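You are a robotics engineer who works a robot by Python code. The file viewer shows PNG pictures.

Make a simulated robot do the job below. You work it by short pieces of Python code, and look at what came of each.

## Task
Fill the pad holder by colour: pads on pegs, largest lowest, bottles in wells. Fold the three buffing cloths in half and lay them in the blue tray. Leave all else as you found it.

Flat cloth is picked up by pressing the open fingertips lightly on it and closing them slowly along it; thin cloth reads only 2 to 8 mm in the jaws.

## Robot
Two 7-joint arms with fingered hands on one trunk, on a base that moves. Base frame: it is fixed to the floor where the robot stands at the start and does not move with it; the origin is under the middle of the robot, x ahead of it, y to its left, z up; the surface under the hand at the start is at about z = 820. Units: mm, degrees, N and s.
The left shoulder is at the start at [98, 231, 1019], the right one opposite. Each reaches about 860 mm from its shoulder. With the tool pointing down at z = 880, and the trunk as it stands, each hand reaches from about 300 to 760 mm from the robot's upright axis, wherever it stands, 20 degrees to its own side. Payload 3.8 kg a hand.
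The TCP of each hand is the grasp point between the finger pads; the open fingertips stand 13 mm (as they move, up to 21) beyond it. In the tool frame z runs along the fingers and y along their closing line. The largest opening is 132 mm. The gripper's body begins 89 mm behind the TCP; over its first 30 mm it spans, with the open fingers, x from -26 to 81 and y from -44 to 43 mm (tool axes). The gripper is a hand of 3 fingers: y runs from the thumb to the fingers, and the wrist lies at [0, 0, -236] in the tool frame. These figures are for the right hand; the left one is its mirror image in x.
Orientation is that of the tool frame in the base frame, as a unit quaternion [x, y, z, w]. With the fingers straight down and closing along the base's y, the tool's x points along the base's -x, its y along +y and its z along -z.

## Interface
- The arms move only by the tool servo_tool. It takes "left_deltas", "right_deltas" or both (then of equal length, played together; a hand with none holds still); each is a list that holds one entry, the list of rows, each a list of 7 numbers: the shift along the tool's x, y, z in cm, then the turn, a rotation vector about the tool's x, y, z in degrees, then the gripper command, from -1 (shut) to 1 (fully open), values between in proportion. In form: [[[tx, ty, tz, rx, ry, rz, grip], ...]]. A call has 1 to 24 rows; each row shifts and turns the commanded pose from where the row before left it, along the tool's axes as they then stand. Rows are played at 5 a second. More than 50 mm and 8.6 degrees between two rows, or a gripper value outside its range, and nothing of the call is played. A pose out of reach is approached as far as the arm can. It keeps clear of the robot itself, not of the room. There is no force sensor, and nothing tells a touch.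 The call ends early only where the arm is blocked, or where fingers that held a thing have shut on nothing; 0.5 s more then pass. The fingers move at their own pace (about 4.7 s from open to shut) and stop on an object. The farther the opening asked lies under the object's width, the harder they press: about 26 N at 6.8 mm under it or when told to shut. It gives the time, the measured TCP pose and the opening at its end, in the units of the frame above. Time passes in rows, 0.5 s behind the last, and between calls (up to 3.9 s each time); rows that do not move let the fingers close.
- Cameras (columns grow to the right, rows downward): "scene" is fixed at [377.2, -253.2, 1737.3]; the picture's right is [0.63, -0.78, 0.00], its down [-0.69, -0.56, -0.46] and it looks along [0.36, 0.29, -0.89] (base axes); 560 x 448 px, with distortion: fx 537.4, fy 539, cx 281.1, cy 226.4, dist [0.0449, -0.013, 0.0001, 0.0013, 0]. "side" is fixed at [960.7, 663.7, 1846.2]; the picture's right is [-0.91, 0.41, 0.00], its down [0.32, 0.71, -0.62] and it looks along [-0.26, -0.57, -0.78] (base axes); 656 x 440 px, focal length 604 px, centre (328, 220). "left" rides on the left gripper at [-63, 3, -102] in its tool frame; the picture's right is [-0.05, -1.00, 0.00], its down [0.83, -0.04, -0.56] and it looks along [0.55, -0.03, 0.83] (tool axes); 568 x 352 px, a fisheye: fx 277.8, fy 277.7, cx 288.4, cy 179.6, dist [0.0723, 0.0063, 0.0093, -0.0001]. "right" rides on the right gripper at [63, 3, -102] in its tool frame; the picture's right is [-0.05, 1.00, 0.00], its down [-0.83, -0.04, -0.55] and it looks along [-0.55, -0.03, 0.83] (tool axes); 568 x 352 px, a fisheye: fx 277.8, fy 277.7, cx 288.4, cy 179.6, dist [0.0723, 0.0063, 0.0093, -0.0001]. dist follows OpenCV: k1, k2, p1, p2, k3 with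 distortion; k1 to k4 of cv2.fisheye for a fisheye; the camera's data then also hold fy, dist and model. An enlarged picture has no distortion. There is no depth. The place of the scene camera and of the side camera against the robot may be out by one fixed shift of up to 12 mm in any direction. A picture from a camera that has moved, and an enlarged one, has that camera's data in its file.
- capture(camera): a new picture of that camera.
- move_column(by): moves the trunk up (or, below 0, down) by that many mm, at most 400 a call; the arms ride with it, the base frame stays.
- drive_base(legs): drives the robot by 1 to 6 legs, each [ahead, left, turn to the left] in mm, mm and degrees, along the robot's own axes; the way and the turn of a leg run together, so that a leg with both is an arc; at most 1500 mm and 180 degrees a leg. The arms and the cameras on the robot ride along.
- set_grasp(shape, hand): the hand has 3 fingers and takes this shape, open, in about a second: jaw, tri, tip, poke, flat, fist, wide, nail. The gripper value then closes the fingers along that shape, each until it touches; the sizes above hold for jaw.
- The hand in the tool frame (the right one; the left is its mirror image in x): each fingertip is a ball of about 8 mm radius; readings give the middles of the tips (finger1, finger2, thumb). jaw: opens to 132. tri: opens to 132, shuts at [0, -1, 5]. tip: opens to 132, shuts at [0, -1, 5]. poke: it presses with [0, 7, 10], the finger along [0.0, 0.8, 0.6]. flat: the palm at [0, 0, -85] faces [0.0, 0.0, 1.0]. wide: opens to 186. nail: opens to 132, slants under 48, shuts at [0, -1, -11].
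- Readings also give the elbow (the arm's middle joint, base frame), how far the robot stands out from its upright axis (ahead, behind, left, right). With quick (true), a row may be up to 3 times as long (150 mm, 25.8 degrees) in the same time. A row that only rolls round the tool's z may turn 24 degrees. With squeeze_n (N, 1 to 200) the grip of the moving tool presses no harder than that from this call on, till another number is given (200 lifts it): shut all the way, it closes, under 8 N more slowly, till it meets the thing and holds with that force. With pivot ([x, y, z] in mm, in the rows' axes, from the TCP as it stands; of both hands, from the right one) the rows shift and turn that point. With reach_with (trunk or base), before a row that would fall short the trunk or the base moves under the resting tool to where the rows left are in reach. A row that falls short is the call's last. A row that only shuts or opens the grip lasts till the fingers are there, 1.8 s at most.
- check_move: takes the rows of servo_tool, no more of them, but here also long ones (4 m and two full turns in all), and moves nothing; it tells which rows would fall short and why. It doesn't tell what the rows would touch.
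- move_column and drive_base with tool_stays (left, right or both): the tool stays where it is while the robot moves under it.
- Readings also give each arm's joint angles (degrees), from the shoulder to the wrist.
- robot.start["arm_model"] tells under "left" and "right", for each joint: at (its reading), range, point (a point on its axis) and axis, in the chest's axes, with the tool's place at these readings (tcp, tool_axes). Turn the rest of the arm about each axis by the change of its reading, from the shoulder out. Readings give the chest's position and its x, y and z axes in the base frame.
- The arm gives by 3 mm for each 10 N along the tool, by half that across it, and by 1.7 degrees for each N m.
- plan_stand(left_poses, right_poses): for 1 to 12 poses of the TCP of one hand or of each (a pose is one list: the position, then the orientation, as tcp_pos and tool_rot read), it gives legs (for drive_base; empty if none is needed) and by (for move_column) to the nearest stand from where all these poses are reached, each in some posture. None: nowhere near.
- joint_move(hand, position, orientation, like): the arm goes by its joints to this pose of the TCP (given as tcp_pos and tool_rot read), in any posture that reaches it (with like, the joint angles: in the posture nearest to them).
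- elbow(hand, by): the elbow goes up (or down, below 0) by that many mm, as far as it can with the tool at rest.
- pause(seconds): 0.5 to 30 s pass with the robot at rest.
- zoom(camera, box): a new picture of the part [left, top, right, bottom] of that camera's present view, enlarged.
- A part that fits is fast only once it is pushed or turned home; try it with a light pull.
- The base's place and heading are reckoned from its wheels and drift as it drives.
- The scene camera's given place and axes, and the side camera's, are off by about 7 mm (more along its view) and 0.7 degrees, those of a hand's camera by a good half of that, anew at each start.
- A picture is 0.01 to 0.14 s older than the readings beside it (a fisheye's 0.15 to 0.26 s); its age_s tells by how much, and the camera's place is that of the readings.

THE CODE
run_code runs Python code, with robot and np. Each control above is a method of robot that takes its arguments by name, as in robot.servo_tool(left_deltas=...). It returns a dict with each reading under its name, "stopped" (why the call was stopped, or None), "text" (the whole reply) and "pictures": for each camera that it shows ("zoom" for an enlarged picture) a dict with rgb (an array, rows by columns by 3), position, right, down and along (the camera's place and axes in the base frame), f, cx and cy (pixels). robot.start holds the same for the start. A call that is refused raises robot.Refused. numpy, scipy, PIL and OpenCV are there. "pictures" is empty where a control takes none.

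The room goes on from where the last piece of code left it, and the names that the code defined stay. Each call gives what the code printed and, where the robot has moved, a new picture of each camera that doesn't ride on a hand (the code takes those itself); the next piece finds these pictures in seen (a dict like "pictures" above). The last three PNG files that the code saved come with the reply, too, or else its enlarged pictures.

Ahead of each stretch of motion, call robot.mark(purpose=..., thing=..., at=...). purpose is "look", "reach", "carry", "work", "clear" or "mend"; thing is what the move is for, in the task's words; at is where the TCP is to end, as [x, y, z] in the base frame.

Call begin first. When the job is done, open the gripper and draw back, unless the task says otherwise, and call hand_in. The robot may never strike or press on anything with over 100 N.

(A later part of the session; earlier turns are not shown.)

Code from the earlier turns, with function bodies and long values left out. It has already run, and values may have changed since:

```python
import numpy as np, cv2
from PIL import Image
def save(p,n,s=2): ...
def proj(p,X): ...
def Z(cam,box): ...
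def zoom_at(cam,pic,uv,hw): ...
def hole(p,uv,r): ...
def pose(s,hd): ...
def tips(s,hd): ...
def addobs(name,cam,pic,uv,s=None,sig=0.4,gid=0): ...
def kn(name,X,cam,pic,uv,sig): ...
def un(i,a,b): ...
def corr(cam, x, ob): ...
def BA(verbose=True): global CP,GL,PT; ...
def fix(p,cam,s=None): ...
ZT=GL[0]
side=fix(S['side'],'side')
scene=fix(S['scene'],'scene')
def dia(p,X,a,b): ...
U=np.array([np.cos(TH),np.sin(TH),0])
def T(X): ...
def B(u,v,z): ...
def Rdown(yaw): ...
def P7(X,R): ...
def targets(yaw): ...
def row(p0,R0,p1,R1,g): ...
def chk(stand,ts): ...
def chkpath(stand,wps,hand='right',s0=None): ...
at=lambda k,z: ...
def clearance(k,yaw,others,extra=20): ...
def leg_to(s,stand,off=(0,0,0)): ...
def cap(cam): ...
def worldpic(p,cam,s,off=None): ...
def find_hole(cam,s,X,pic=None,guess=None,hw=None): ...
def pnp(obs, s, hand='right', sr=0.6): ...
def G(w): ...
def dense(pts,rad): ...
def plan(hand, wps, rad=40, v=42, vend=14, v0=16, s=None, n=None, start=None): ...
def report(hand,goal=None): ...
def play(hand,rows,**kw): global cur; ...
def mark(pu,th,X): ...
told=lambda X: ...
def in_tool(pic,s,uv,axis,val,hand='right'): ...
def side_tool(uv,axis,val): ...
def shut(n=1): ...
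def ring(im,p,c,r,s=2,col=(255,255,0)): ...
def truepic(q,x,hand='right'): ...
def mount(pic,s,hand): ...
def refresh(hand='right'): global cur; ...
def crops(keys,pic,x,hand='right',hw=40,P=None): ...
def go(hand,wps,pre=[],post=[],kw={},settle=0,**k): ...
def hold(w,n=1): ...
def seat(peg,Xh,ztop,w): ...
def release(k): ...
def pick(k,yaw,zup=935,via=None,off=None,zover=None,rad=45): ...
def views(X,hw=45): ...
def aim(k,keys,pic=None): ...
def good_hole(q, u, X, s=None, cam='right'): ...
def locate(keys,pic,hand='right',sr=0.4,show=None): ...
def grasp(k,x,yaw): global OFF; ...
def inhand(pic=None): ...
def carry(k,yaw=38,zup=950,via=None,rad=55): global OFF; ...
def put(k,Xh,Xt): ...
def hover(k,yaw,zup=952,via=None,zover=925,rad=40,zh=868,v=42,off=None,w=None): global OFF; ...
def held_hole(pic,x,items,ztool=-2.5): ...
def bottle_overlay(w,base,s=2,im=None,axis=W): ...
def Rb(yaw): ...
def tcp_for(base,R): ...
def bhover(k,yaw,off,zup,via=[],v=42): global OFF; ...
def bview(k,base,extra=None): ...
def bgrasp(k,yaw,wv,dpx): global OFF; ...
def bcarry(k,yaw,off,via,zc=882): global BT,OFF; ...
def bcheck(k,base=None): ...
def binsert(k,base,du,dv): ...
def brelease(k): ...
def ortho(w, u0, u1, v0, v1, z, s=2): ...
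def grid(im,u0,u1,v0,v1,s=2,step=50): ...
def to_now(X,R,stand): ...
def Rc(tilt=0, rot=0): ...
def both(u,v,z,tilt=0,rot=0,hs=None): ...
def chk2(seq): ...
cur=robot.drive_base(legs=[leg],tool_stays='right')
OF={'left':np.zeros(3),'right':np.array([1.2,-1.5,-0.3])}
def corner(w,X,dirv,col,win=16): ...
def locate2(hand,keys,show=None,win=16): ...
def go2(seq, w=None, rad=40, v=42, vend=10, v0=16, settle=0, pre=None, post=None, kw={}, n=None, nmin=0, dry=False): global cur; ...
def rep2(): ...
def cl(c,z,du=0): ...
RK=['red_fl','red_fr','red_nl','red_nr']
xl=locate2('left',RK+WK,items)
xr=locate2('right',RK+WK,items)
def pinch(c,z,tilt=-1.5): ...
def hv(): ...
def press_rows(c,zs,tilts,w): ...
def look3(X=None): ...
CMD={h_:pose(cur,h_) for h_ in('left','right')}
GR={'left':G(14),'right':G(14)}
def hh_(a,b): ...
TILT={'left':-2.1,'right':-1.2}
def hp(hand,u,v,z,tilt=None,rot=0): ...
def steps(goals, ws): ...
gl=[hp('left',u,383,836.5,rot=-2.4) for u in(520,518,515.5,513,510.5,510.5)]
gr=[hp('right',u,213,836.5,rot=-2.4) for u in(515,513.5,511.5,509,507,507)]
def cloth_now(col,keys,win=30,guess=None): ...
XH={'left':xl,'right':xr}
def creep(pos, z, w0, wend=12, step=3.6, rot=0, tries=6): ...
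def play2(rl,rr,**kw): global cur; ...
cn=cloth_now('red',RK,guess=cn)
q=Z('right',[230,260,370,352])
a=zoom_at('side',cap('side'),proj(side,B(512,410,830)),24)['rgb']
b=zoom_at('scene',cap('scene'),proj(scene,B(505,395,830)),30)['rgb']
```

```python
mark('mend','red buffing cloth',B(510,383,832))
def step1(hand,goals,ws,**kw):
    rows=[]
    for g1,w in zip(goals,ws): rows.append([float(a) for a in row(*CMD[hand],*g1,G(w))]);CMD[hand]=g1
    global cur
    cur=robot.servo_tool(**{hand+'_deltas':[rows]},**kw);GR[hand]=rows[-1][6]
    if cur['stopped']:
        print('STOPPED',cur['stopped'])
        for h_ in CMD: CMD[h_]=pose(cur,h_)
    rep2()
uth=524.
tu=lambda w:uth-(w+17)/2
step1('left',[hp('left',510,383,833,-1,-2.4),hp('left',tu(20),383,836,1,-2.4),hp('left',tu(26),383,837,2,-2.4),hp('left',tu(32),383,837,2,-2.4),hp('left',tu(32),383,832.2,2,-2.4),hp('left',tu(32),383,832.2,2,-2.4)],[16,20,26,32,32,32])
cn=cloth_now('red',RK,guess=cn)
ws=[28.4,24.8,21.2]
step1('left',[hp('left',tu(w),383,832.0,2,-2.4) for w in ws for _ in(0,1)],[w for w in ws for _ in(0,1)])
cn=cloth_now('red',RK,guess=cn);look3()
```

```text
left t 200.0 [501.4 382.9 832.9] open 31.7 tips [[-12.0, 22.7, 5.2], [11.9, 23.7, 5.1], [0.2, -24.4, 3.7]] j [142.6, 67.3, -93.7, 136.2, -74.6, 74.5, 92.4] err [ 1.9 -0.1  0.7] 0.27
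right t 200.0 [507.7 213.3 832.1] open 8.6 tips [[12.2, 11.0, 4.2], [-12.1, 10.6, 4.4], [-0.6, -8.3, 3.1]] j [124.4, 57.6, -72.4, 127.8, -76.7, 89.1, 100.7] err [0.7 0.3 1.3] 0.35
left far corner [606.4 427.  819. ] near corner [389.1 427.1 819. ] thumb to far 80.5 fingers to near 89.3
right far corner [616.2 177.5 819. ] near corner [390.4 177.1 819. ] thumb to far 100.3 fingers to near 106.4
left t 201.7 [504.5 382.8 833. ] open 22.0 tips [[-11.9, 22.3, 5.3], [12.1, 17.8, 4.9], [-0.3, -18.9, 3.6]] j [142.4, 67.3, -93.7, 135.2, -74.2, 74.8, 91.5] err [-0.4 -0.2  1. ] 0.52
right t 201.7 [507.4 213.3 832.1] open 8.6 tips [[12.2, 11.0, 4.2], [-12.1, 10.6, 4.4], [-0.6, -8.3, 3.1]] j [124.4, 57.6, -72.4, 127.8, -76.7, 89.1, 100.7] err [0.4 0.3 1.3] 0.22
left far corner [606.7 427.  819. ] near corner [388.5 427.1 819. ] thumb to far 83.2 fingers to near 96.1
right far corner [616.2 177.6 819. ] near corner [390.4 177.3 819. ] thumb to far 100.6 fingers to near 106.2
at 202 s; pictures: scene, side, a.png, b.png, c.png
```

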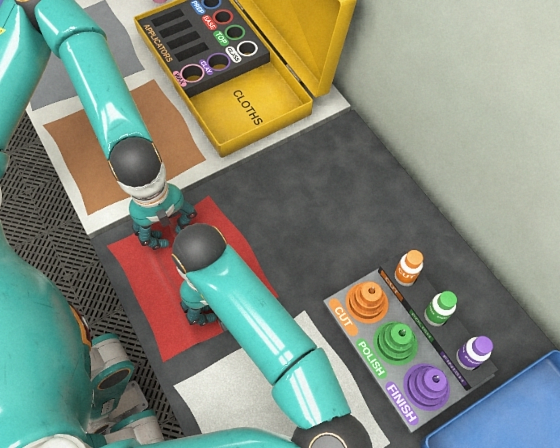

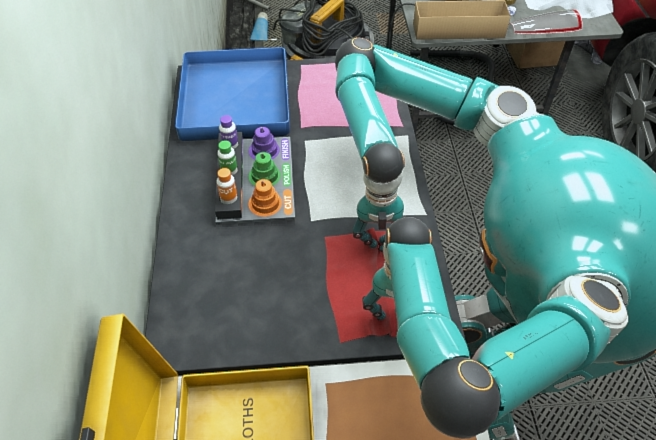

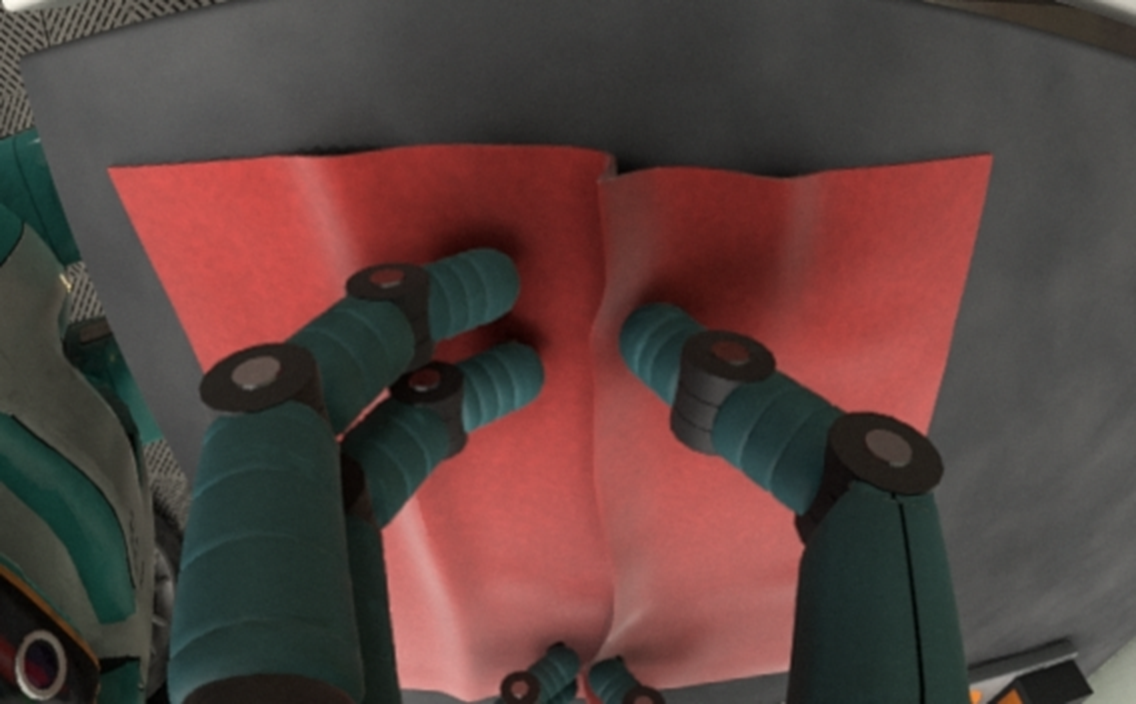

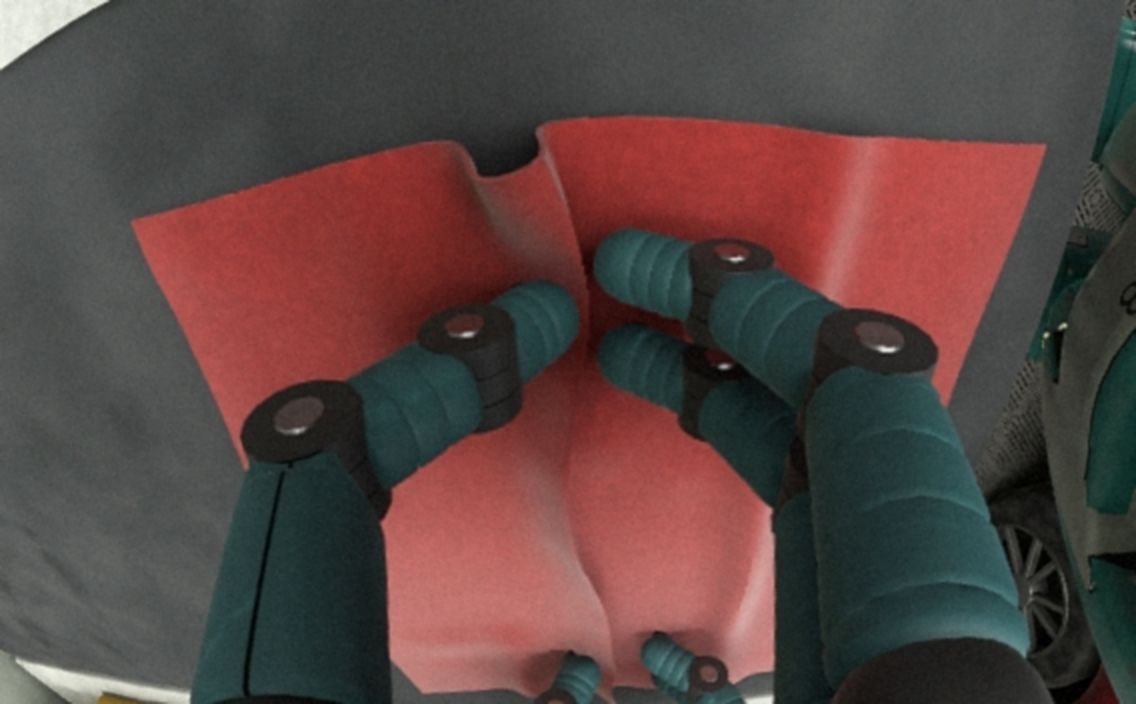

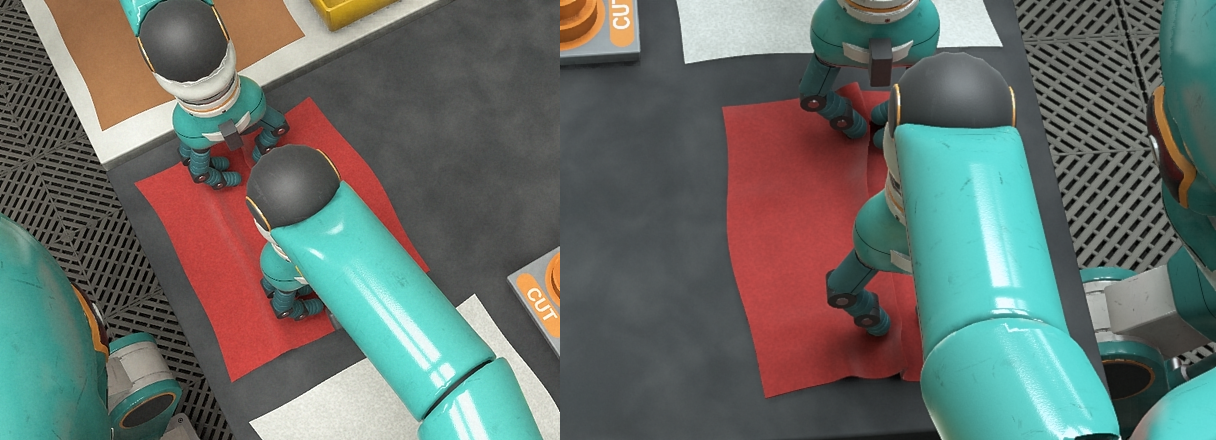

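```python
mark('mend','red buffing cloth',B(535,383,833))
step1('left',[hp('left',504,383,838,0,-2.4),hp('left',504,383,846,-2,-2.4)]+[hp('left',504,383,846,-3,-2.4)]*3,[30,40,122,122,122])
cn=cloth_now('red',RK,guess=cn)
step1('left',[hp('left',504,383,z_,-3,-2.4) for z_ in(840,836,833.3,833.3)]+[hp('left',u,383,833.3,-3,-2.4) for u in(510,517,524,530,533,533)],[122]*10)
cn['red_fl']=cn['red_fl']+15*U
cn=cloth_now('red',RK,guess=cn);look3()
```

```text
left t 203.2 [505.3 383.1 844.5] open 115.2 tips [[-11.5, 67.7, 4.9], [11.3, 67.8, 5.0], [0.0, -69.5, 4.4]] j [142.2, 67.6, -92.4, 131.4, -68.2, 76.9, 86.7] err [ 1.3  0.1 -1.5] 0.42
right t 203.2 [507.7 213.3 832.1] open 8.6 tips [[12.2, 11.0, 4.2], [-12.1, 10.6, 4.4], [-0.6, -8.3, 3.1]] j [124.4, 57.6, -72.3, 127.8, -76.6, 89.1, 100.7] err [0.7 0.3 1.3] 0.35
left far corner [606.5 427.1 819. ] near corner [389.9 427.  819. ] thumb to far 32.1 fingers to near 47.5
right far corner [616.2 177.6 819. ] near corner [390.3 177.2 819. ] thumb to far 100.3 fingers to near 106.4
left t 205.5 [534.7 383.  833. ] open 121.3 tips [[-12.0, 69.2, 4.7], [11.3, 67.8, 5.0], [0.0, -69.5, 4.4]] j [140.3, 66.3, -94.2, 126.2, -70.2, 76.7, 82.3] err [ 1.7 -0.  -0.3] 0.45
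right t 205.5 [507.7 213.3 832.1] open 8.6 tips [[12.2, 11.0, 4.2], [-12.1, 10.6, 4.4], [-0.6, -8.3, 3.1]] j [124.4, 57.6, -72.4, 127.8, -76.7, 89.1, 100.7] err [0.7 0.3 1.3] 0.35
left far corner [634.3 423.2 819. ] near corner [391.4 427.5 819. ] thumb to far 30.5 fingers to near 74.7
right far corner [616.1 175.7 819. ] near corner [390.1 177.2 819. ] thumb to far 100.2 fingers to near 106.6
at 205 s; pictures: scene, side, a.png, b.png, c.png
```

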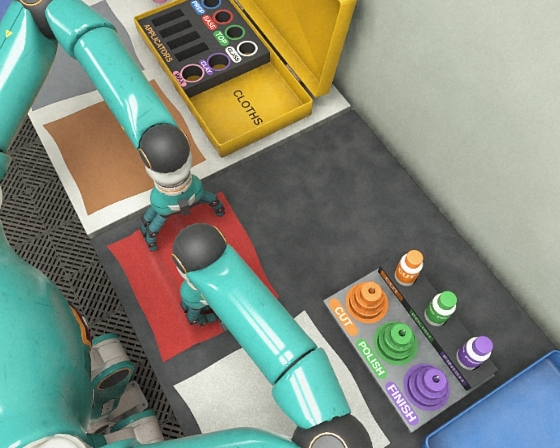

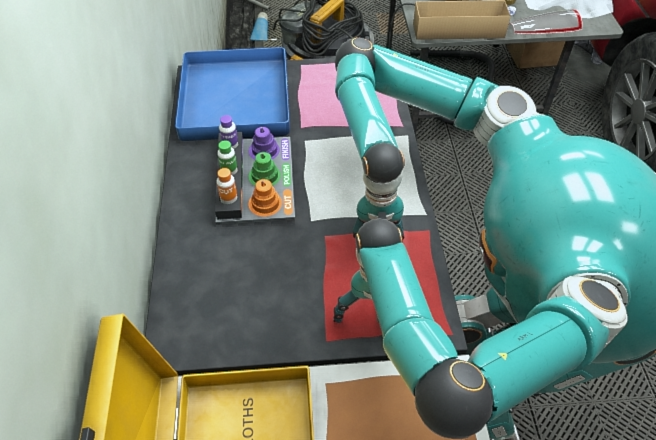

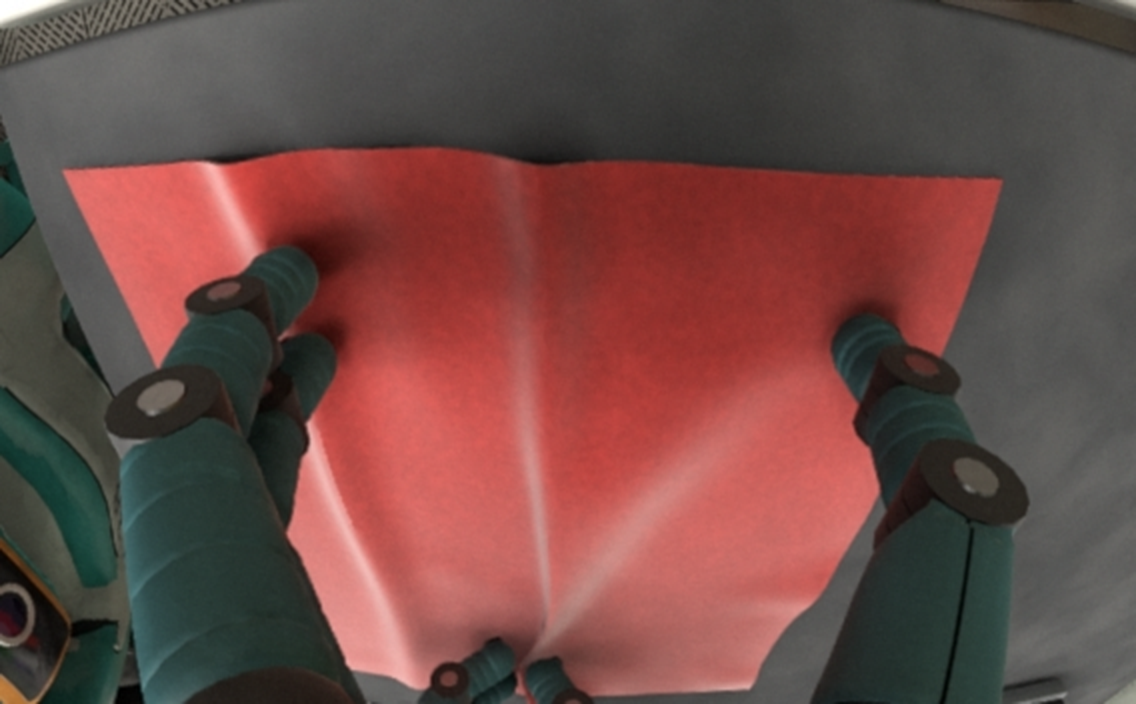

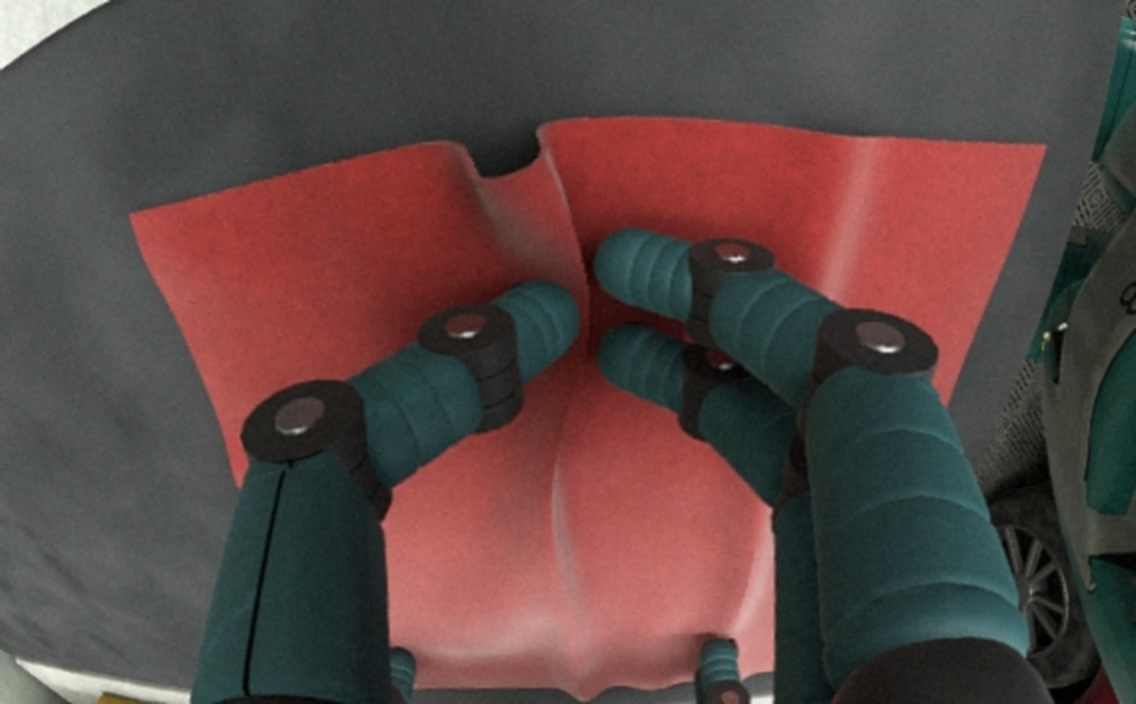

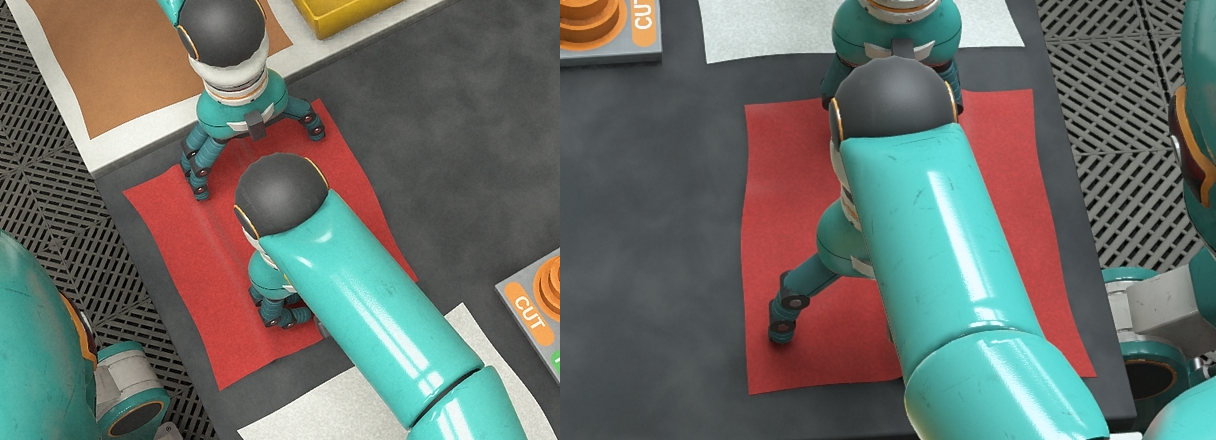

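```python
print(T(tips(cur,'left')+OF['left']))
TL=-1.2
step1('left',[hp('left',533,383,840,-2,-2.4),hp('left',524,383,843,TL,-2.4),hp('left',516,383,841,TL,-2.4),hp('left',516,383,835,TL,-2.4),hp('left',516,383,830.2,TL,-2.4),hp('left',516,383,830.2,TL,-2.4)],[122]*6)
cn=cloth_now('red',RK,guess=cn)
mark('work','red buffing cloth',B(516,383,832))
ws=[117,112,107,102,97]
step1('left',[CMD['left']]*len(ws),ws)
cn=cloth_now('red',RK,guess=cn);look3()
```

```text
[[466.  398.2 831.4]
 [466.3 374.8 831.1]
 [603.9 379.8 825.4]]
left t 207.0 [517.5 383.2 830.7] open 122.0 tips [[-12.0, 69.2, 4.7], [11.3, 67.8, 5.0], [0.0, -69.5, 4.4]] j [140.7, 67.0, -93.7, 131.1, -72.4, 75.6, 87.1] err [1.5 0.2 0.5] 0.39
right t 207.0 [507.6 213.2 832.1] open 8.6 tips [[12.2, 11.0, 4.2], [-12.1, 10.6, 4.4], [-0.6, -8.3, 3.1]] j [124.4, 57.6, -72.4, 127.8, -76.7, 89.1, 100.7] err [0.6 0.2 1.3] 0.35
left far corner [631.7 421.  819. ] near corner [389. 427. 819.] thumb to far 44.8 fingers to near 60.0
right far corner [616.2 175.7 819. ] near corner [390.3 177.3 819. ] thumb to far 100.4 fingers to near 106.4
left t 209.5 [517.8 382.5 830.9] open 101.2 tips [[-11.6, 58.0, 5.3], [12.0, 57.0, 4.7], [0.0, -57.8, 3.5]] j [140.8, 67.0, -93.6, 131.1, -72.4, 75.6, 87.1] err [ 1.8 -0.5  0.7] 0.45
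right t 209.5 [507.7 213.3 832.1] open 8.6 tips [[12.2, 11.0, 4.2], [-12.1, 10.6, 4.4], [-0.6, -8.3, 3.1]] j [124.4, 57.6, -72.4, 127.8, -76.7, 89.1, 100.7] err [0.7 0.3 1.3] 0.35
left far corner [661.8 440.5 819. ] near corner [404.2 432.3 819. ] thumb to far 86.3 fingers to near 56.1
right far corner [617.3 182.8 819. ] near corner [386.2 183.8 819. ] thumb to far 101.4 fingers to near 110.6
at 210 s; pictures: scene, side, a.png, b.png, c.png
```

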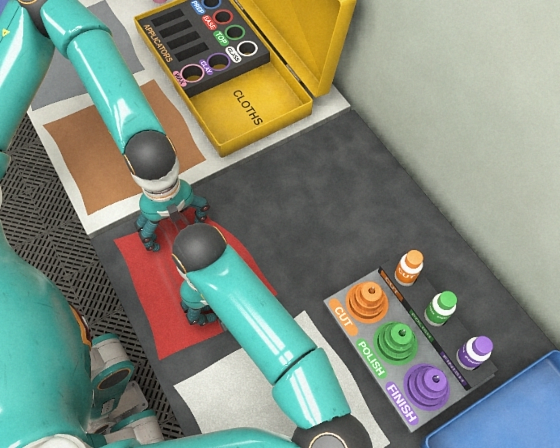

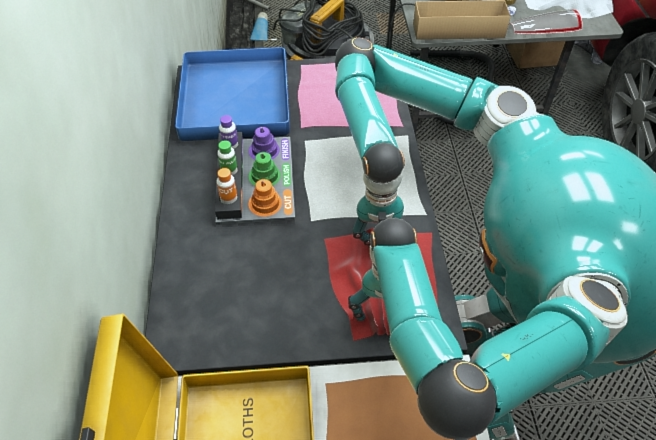

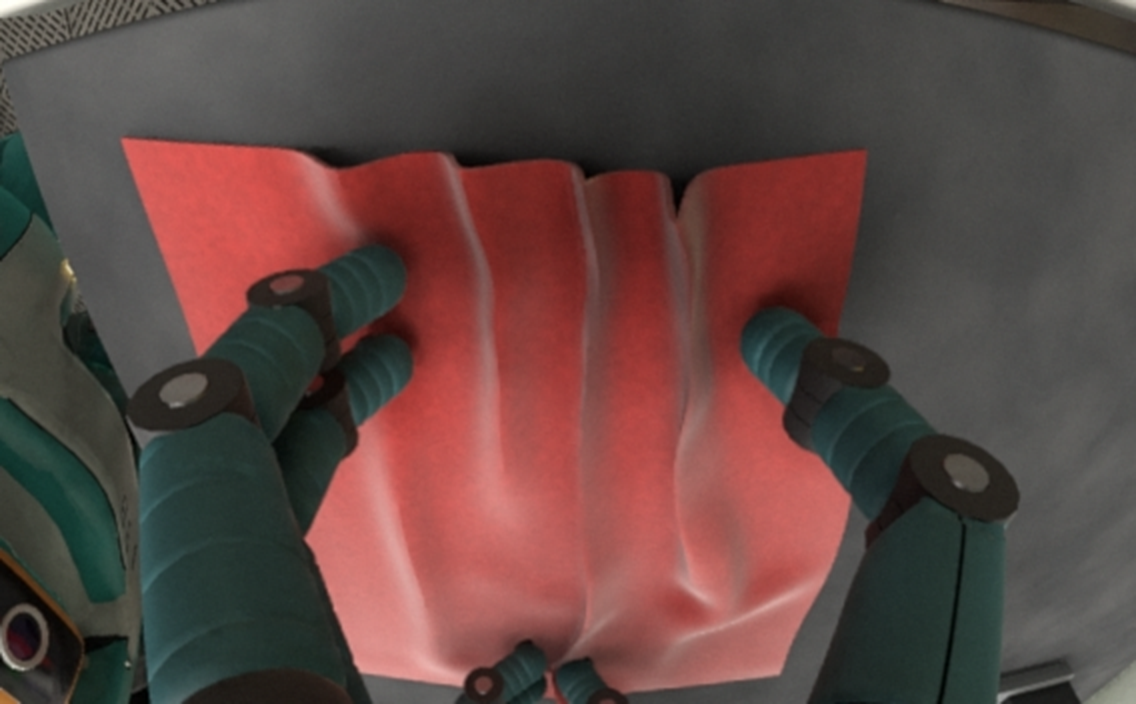

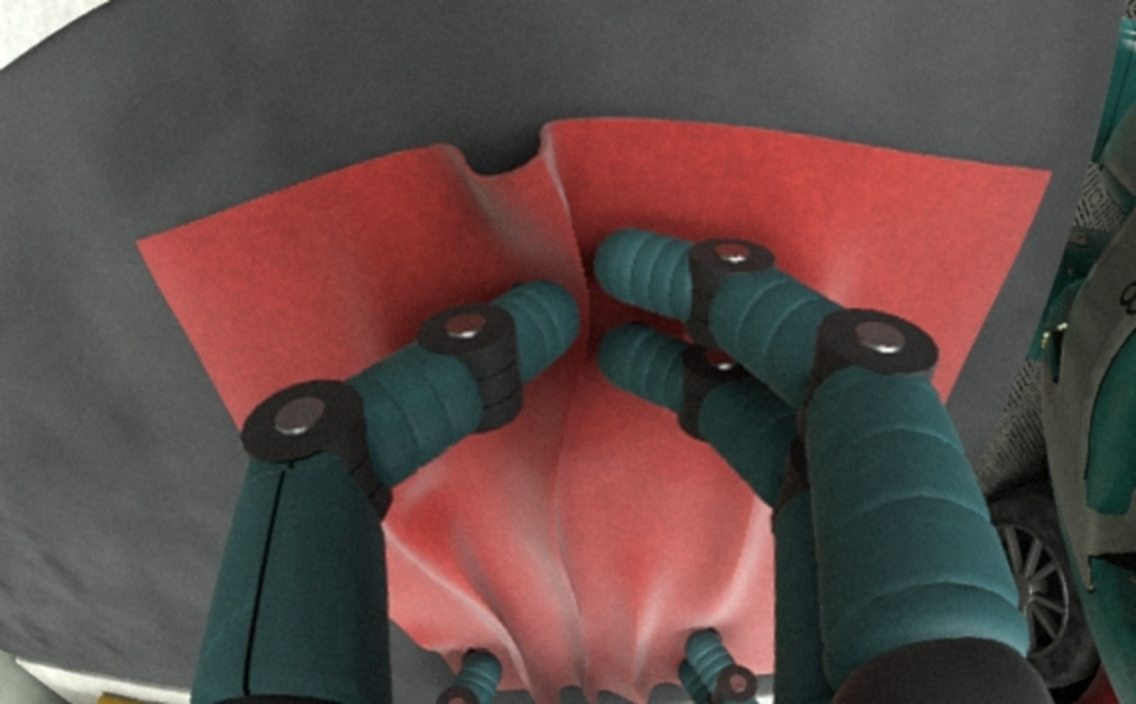

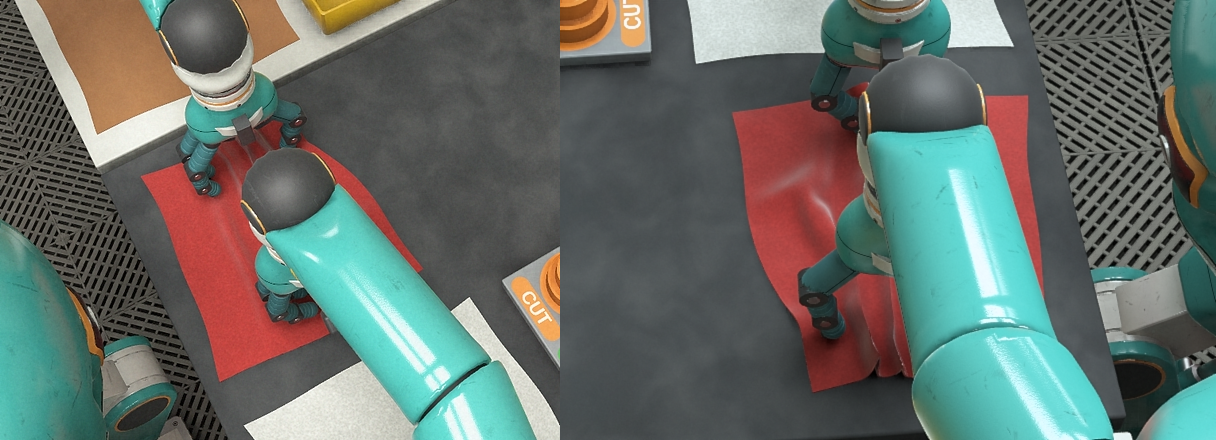

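```python
import inspect
look3()
```

```text
at 210 s; pictures: a.png, b.png, c.png
```

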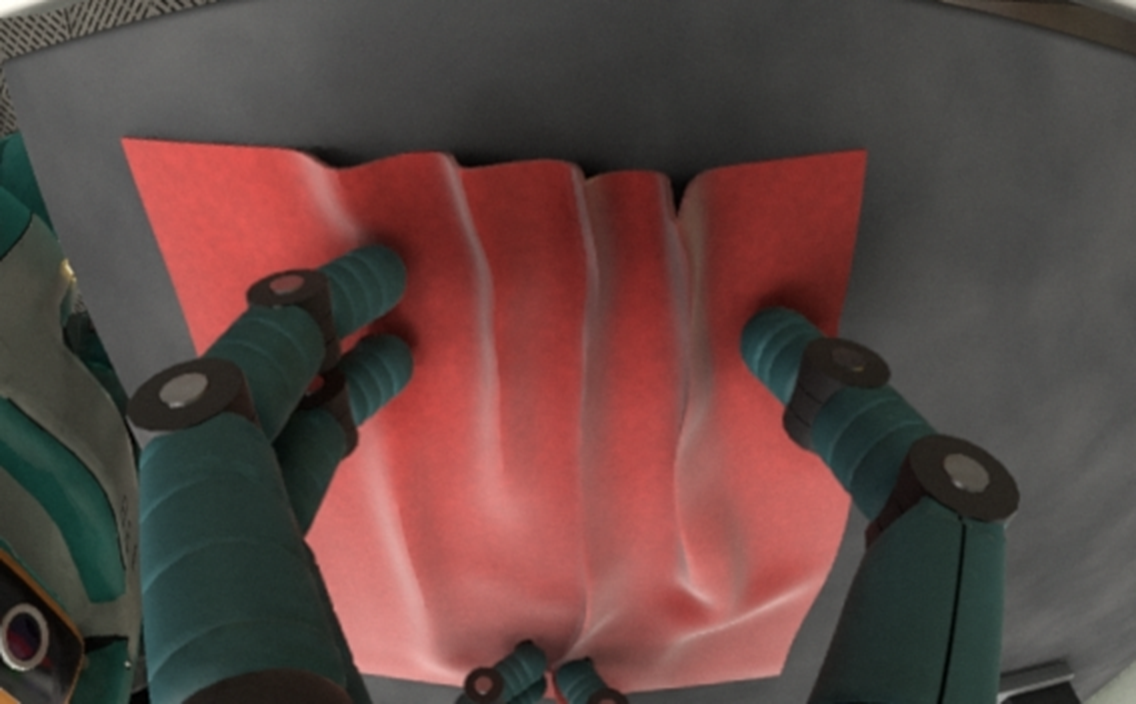

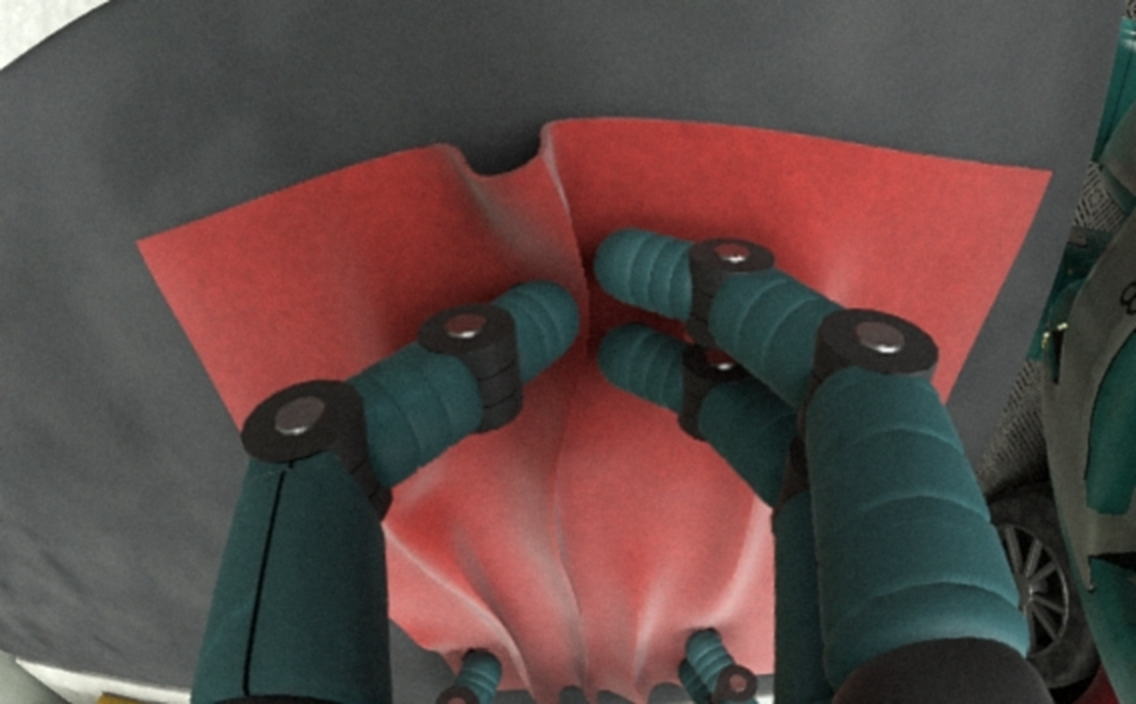

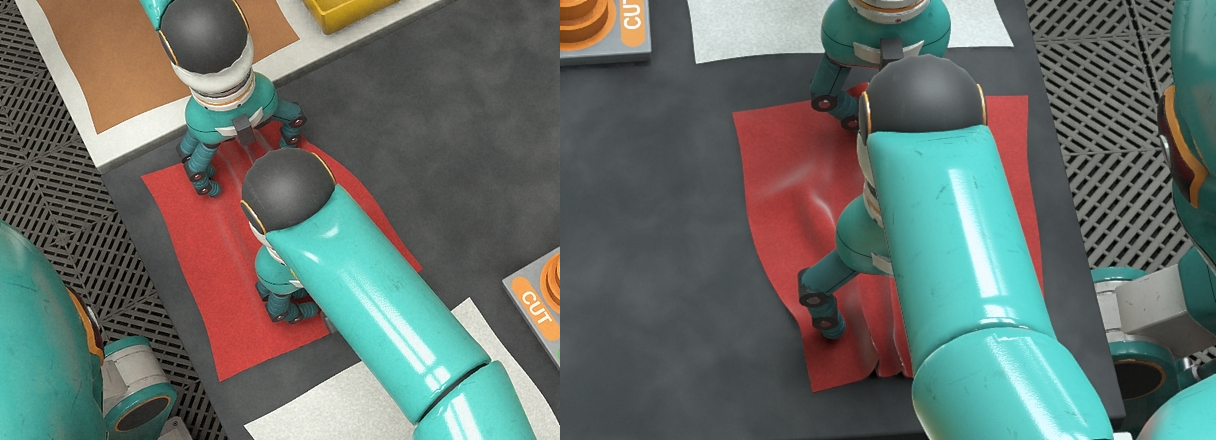

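```python
pl=cap('left');w=truepic(pl,XH['left'],'left')
im=ortho(w,380,650,280,470,ZT+1.5,s=4)
im=np.rot90(im,-1).copy()  # right = +u ; 
for u in range(380,651,20):
    x=int((u-380)*4);cv2.line(im,(x,0),(x,30),(255,255,0),1);cv2.putText(im,str(u),(x-12,45),0,0.4,(255,255,0),1)
Image.fromarray(im).save('a.png')
z=Z('left',[50,50,450,130]);save(z,'b.png',2)
z=zoom_at('side',cap('side'),proj(side,B(540,410,ZT)),40);save(z,'c.png',2)
```

```text
at 210 s; pictures: a.png, b.png, c.png
```

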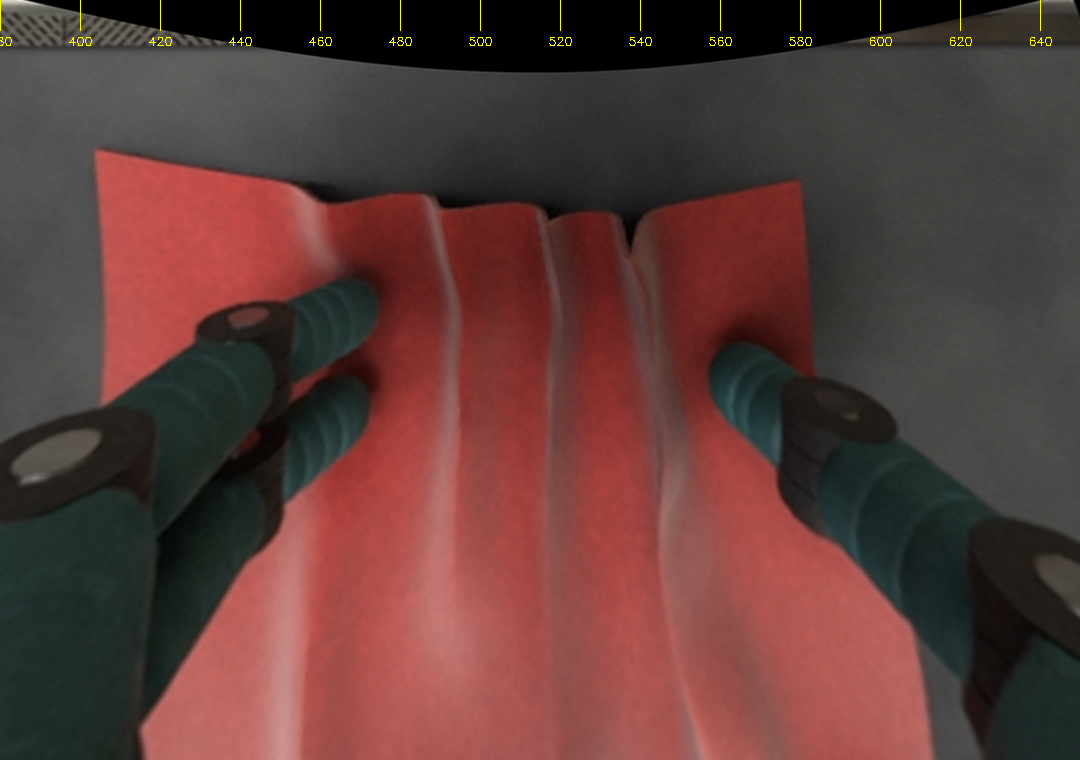

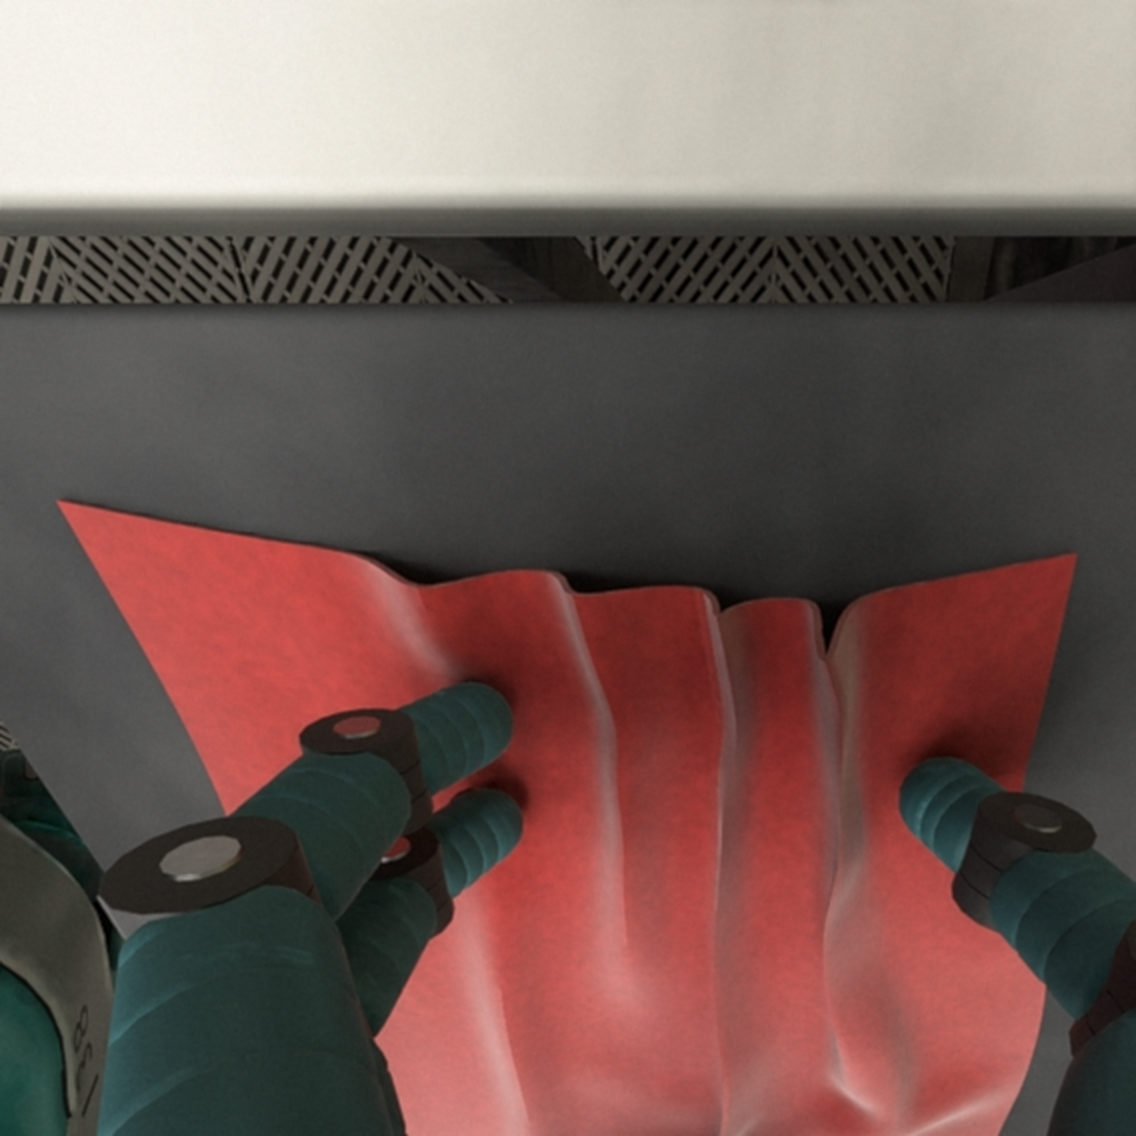

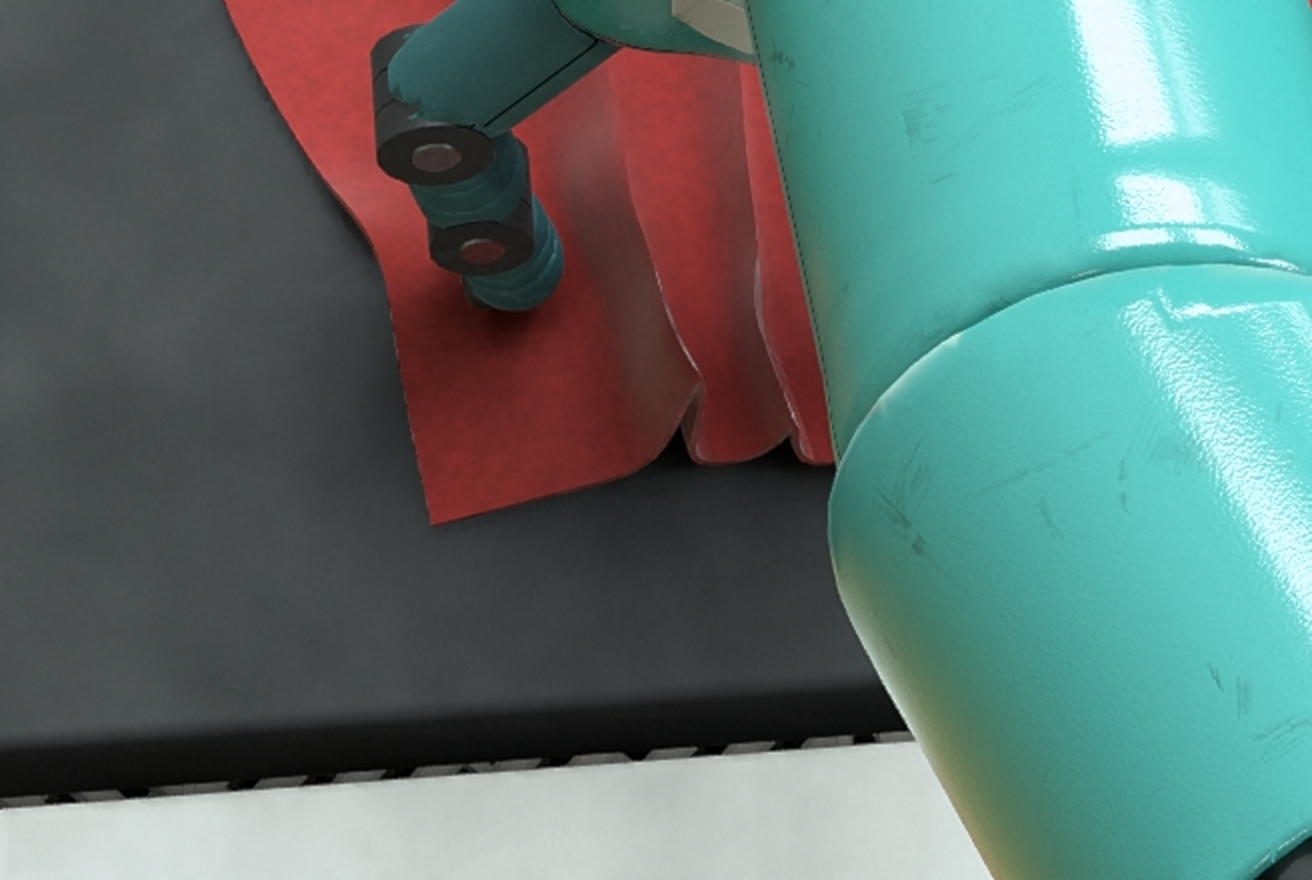

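```python
mark('mend','red buffing cloth',B(531,383,830.4))
n=6
goals=[hp('left',516+15*(i+1)/n,383,830.3,tilt=-1.2,rot=-2.4) for i in range(n)]
ws=[102+30*(i+1)/n for i in range(n)]
step1('left',goals,ws)
look3()
```

```text
left t 211.7 [532.4 383.2 829.9] open 131.0 tips [[-11.5, 73.9, 5.5], [12.0, 75.0, 4.7], [-0.3, -78.6, 2.3]] j [141.1, 66.5, -95.2, 128.0, -71.9, 75.4, 84.0] err [ 1.4  0.2 -0.4] 0.26
right t 211.7 [507.7 213.3 832.1] open 8.6 tips [[12.2, 11.0, 4.2], [-12.1, 10.6, 4.4], [-0.6, -8.3, 3.1]] j [124.5, 57.6, -72.3, 127.8, -76.6, 89.1, 100.7] err [0.7 0.3 1.3] 0.35
at 212 s; pictures: scene, side, a.png, b.png, c.png
```

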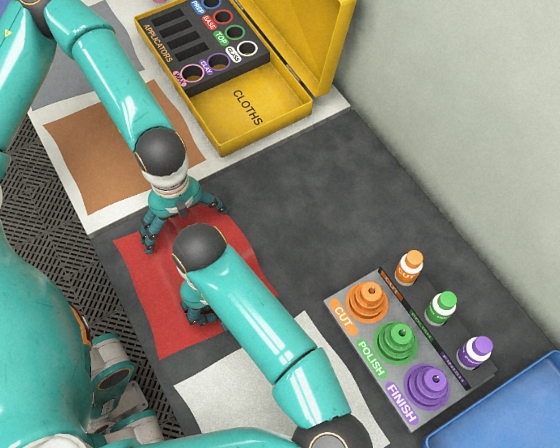

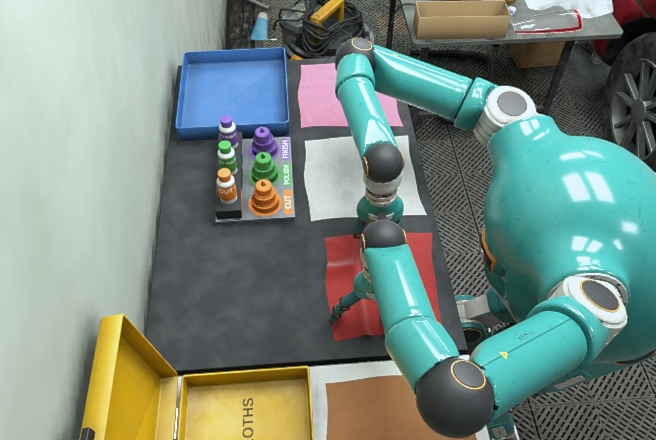

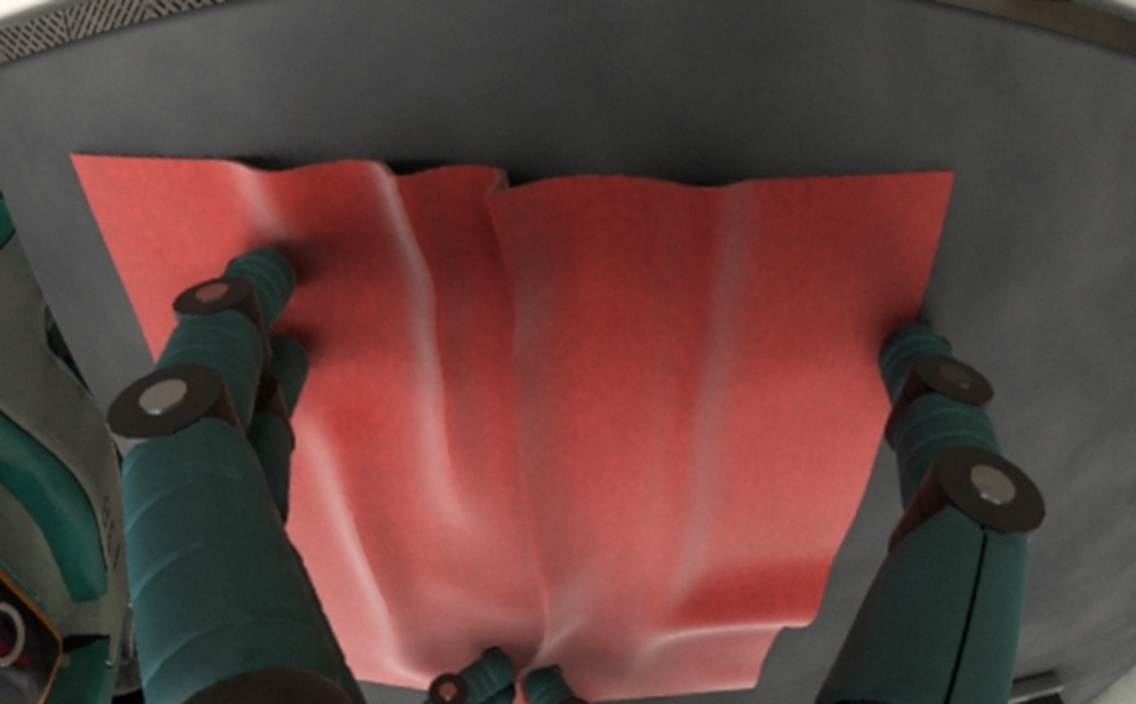

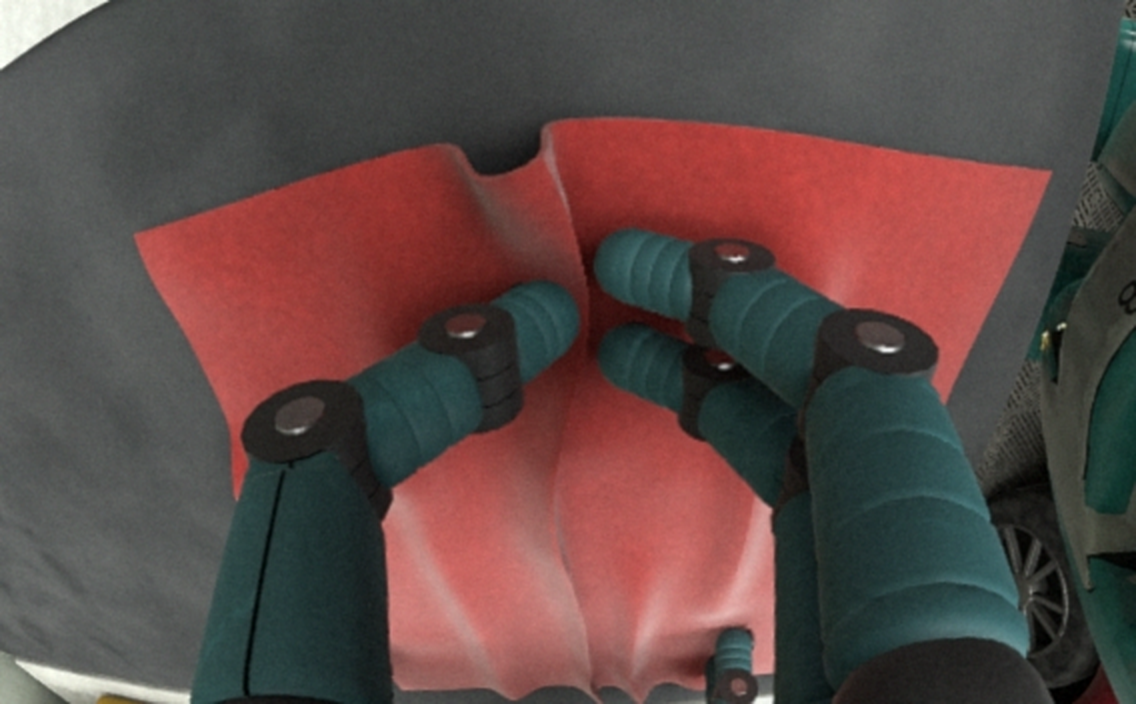

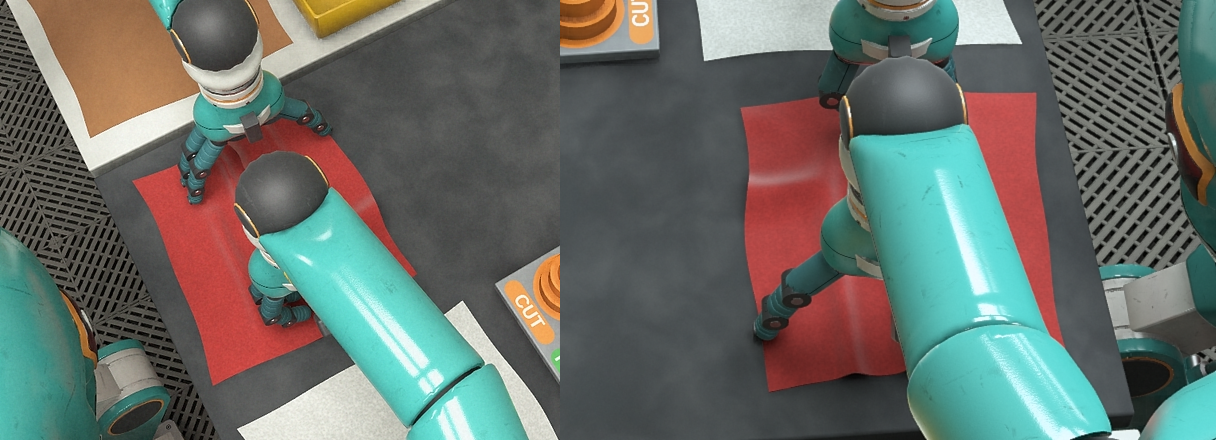

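```python
def orth(hand,u0,u1,v0,v1,z=None,s=4,name='a.png'):
    pl=cap(hand);w=truepic(pl,XH[hand],hand)
    im=ortho(w,u0,u1,v0,v1,ZT+1.5 if z is None else z,s=s)
    im=np.rot90(im,-1).copy()
    for u in range(int(np.ceil(u0/20)*20),u1+1,20):
        x=int((u-u0)*s);cv2.line(im,(x,0),(x,20),(255,255,0),1);cv2.putText(im,str(u),(x-12,35),0,0.4,(255,255,0),1)
    for v in range(int(np.ceil(v0/20)*20),v1+1,20):
        y=int((v1-v)*s);cv2.line(im,(0,y),(20,y),(255,255,0),1);cv2.putText(im,str(v),(24,y+4),0,0.4,(255,255,0),1)
    Image.fromarray(im).save(name)
orth('left',380,660,270,460)
orth('right',380,660,140,330,name='b.png')
```

```text
at 212 s; pictures: a.png, b.png
```

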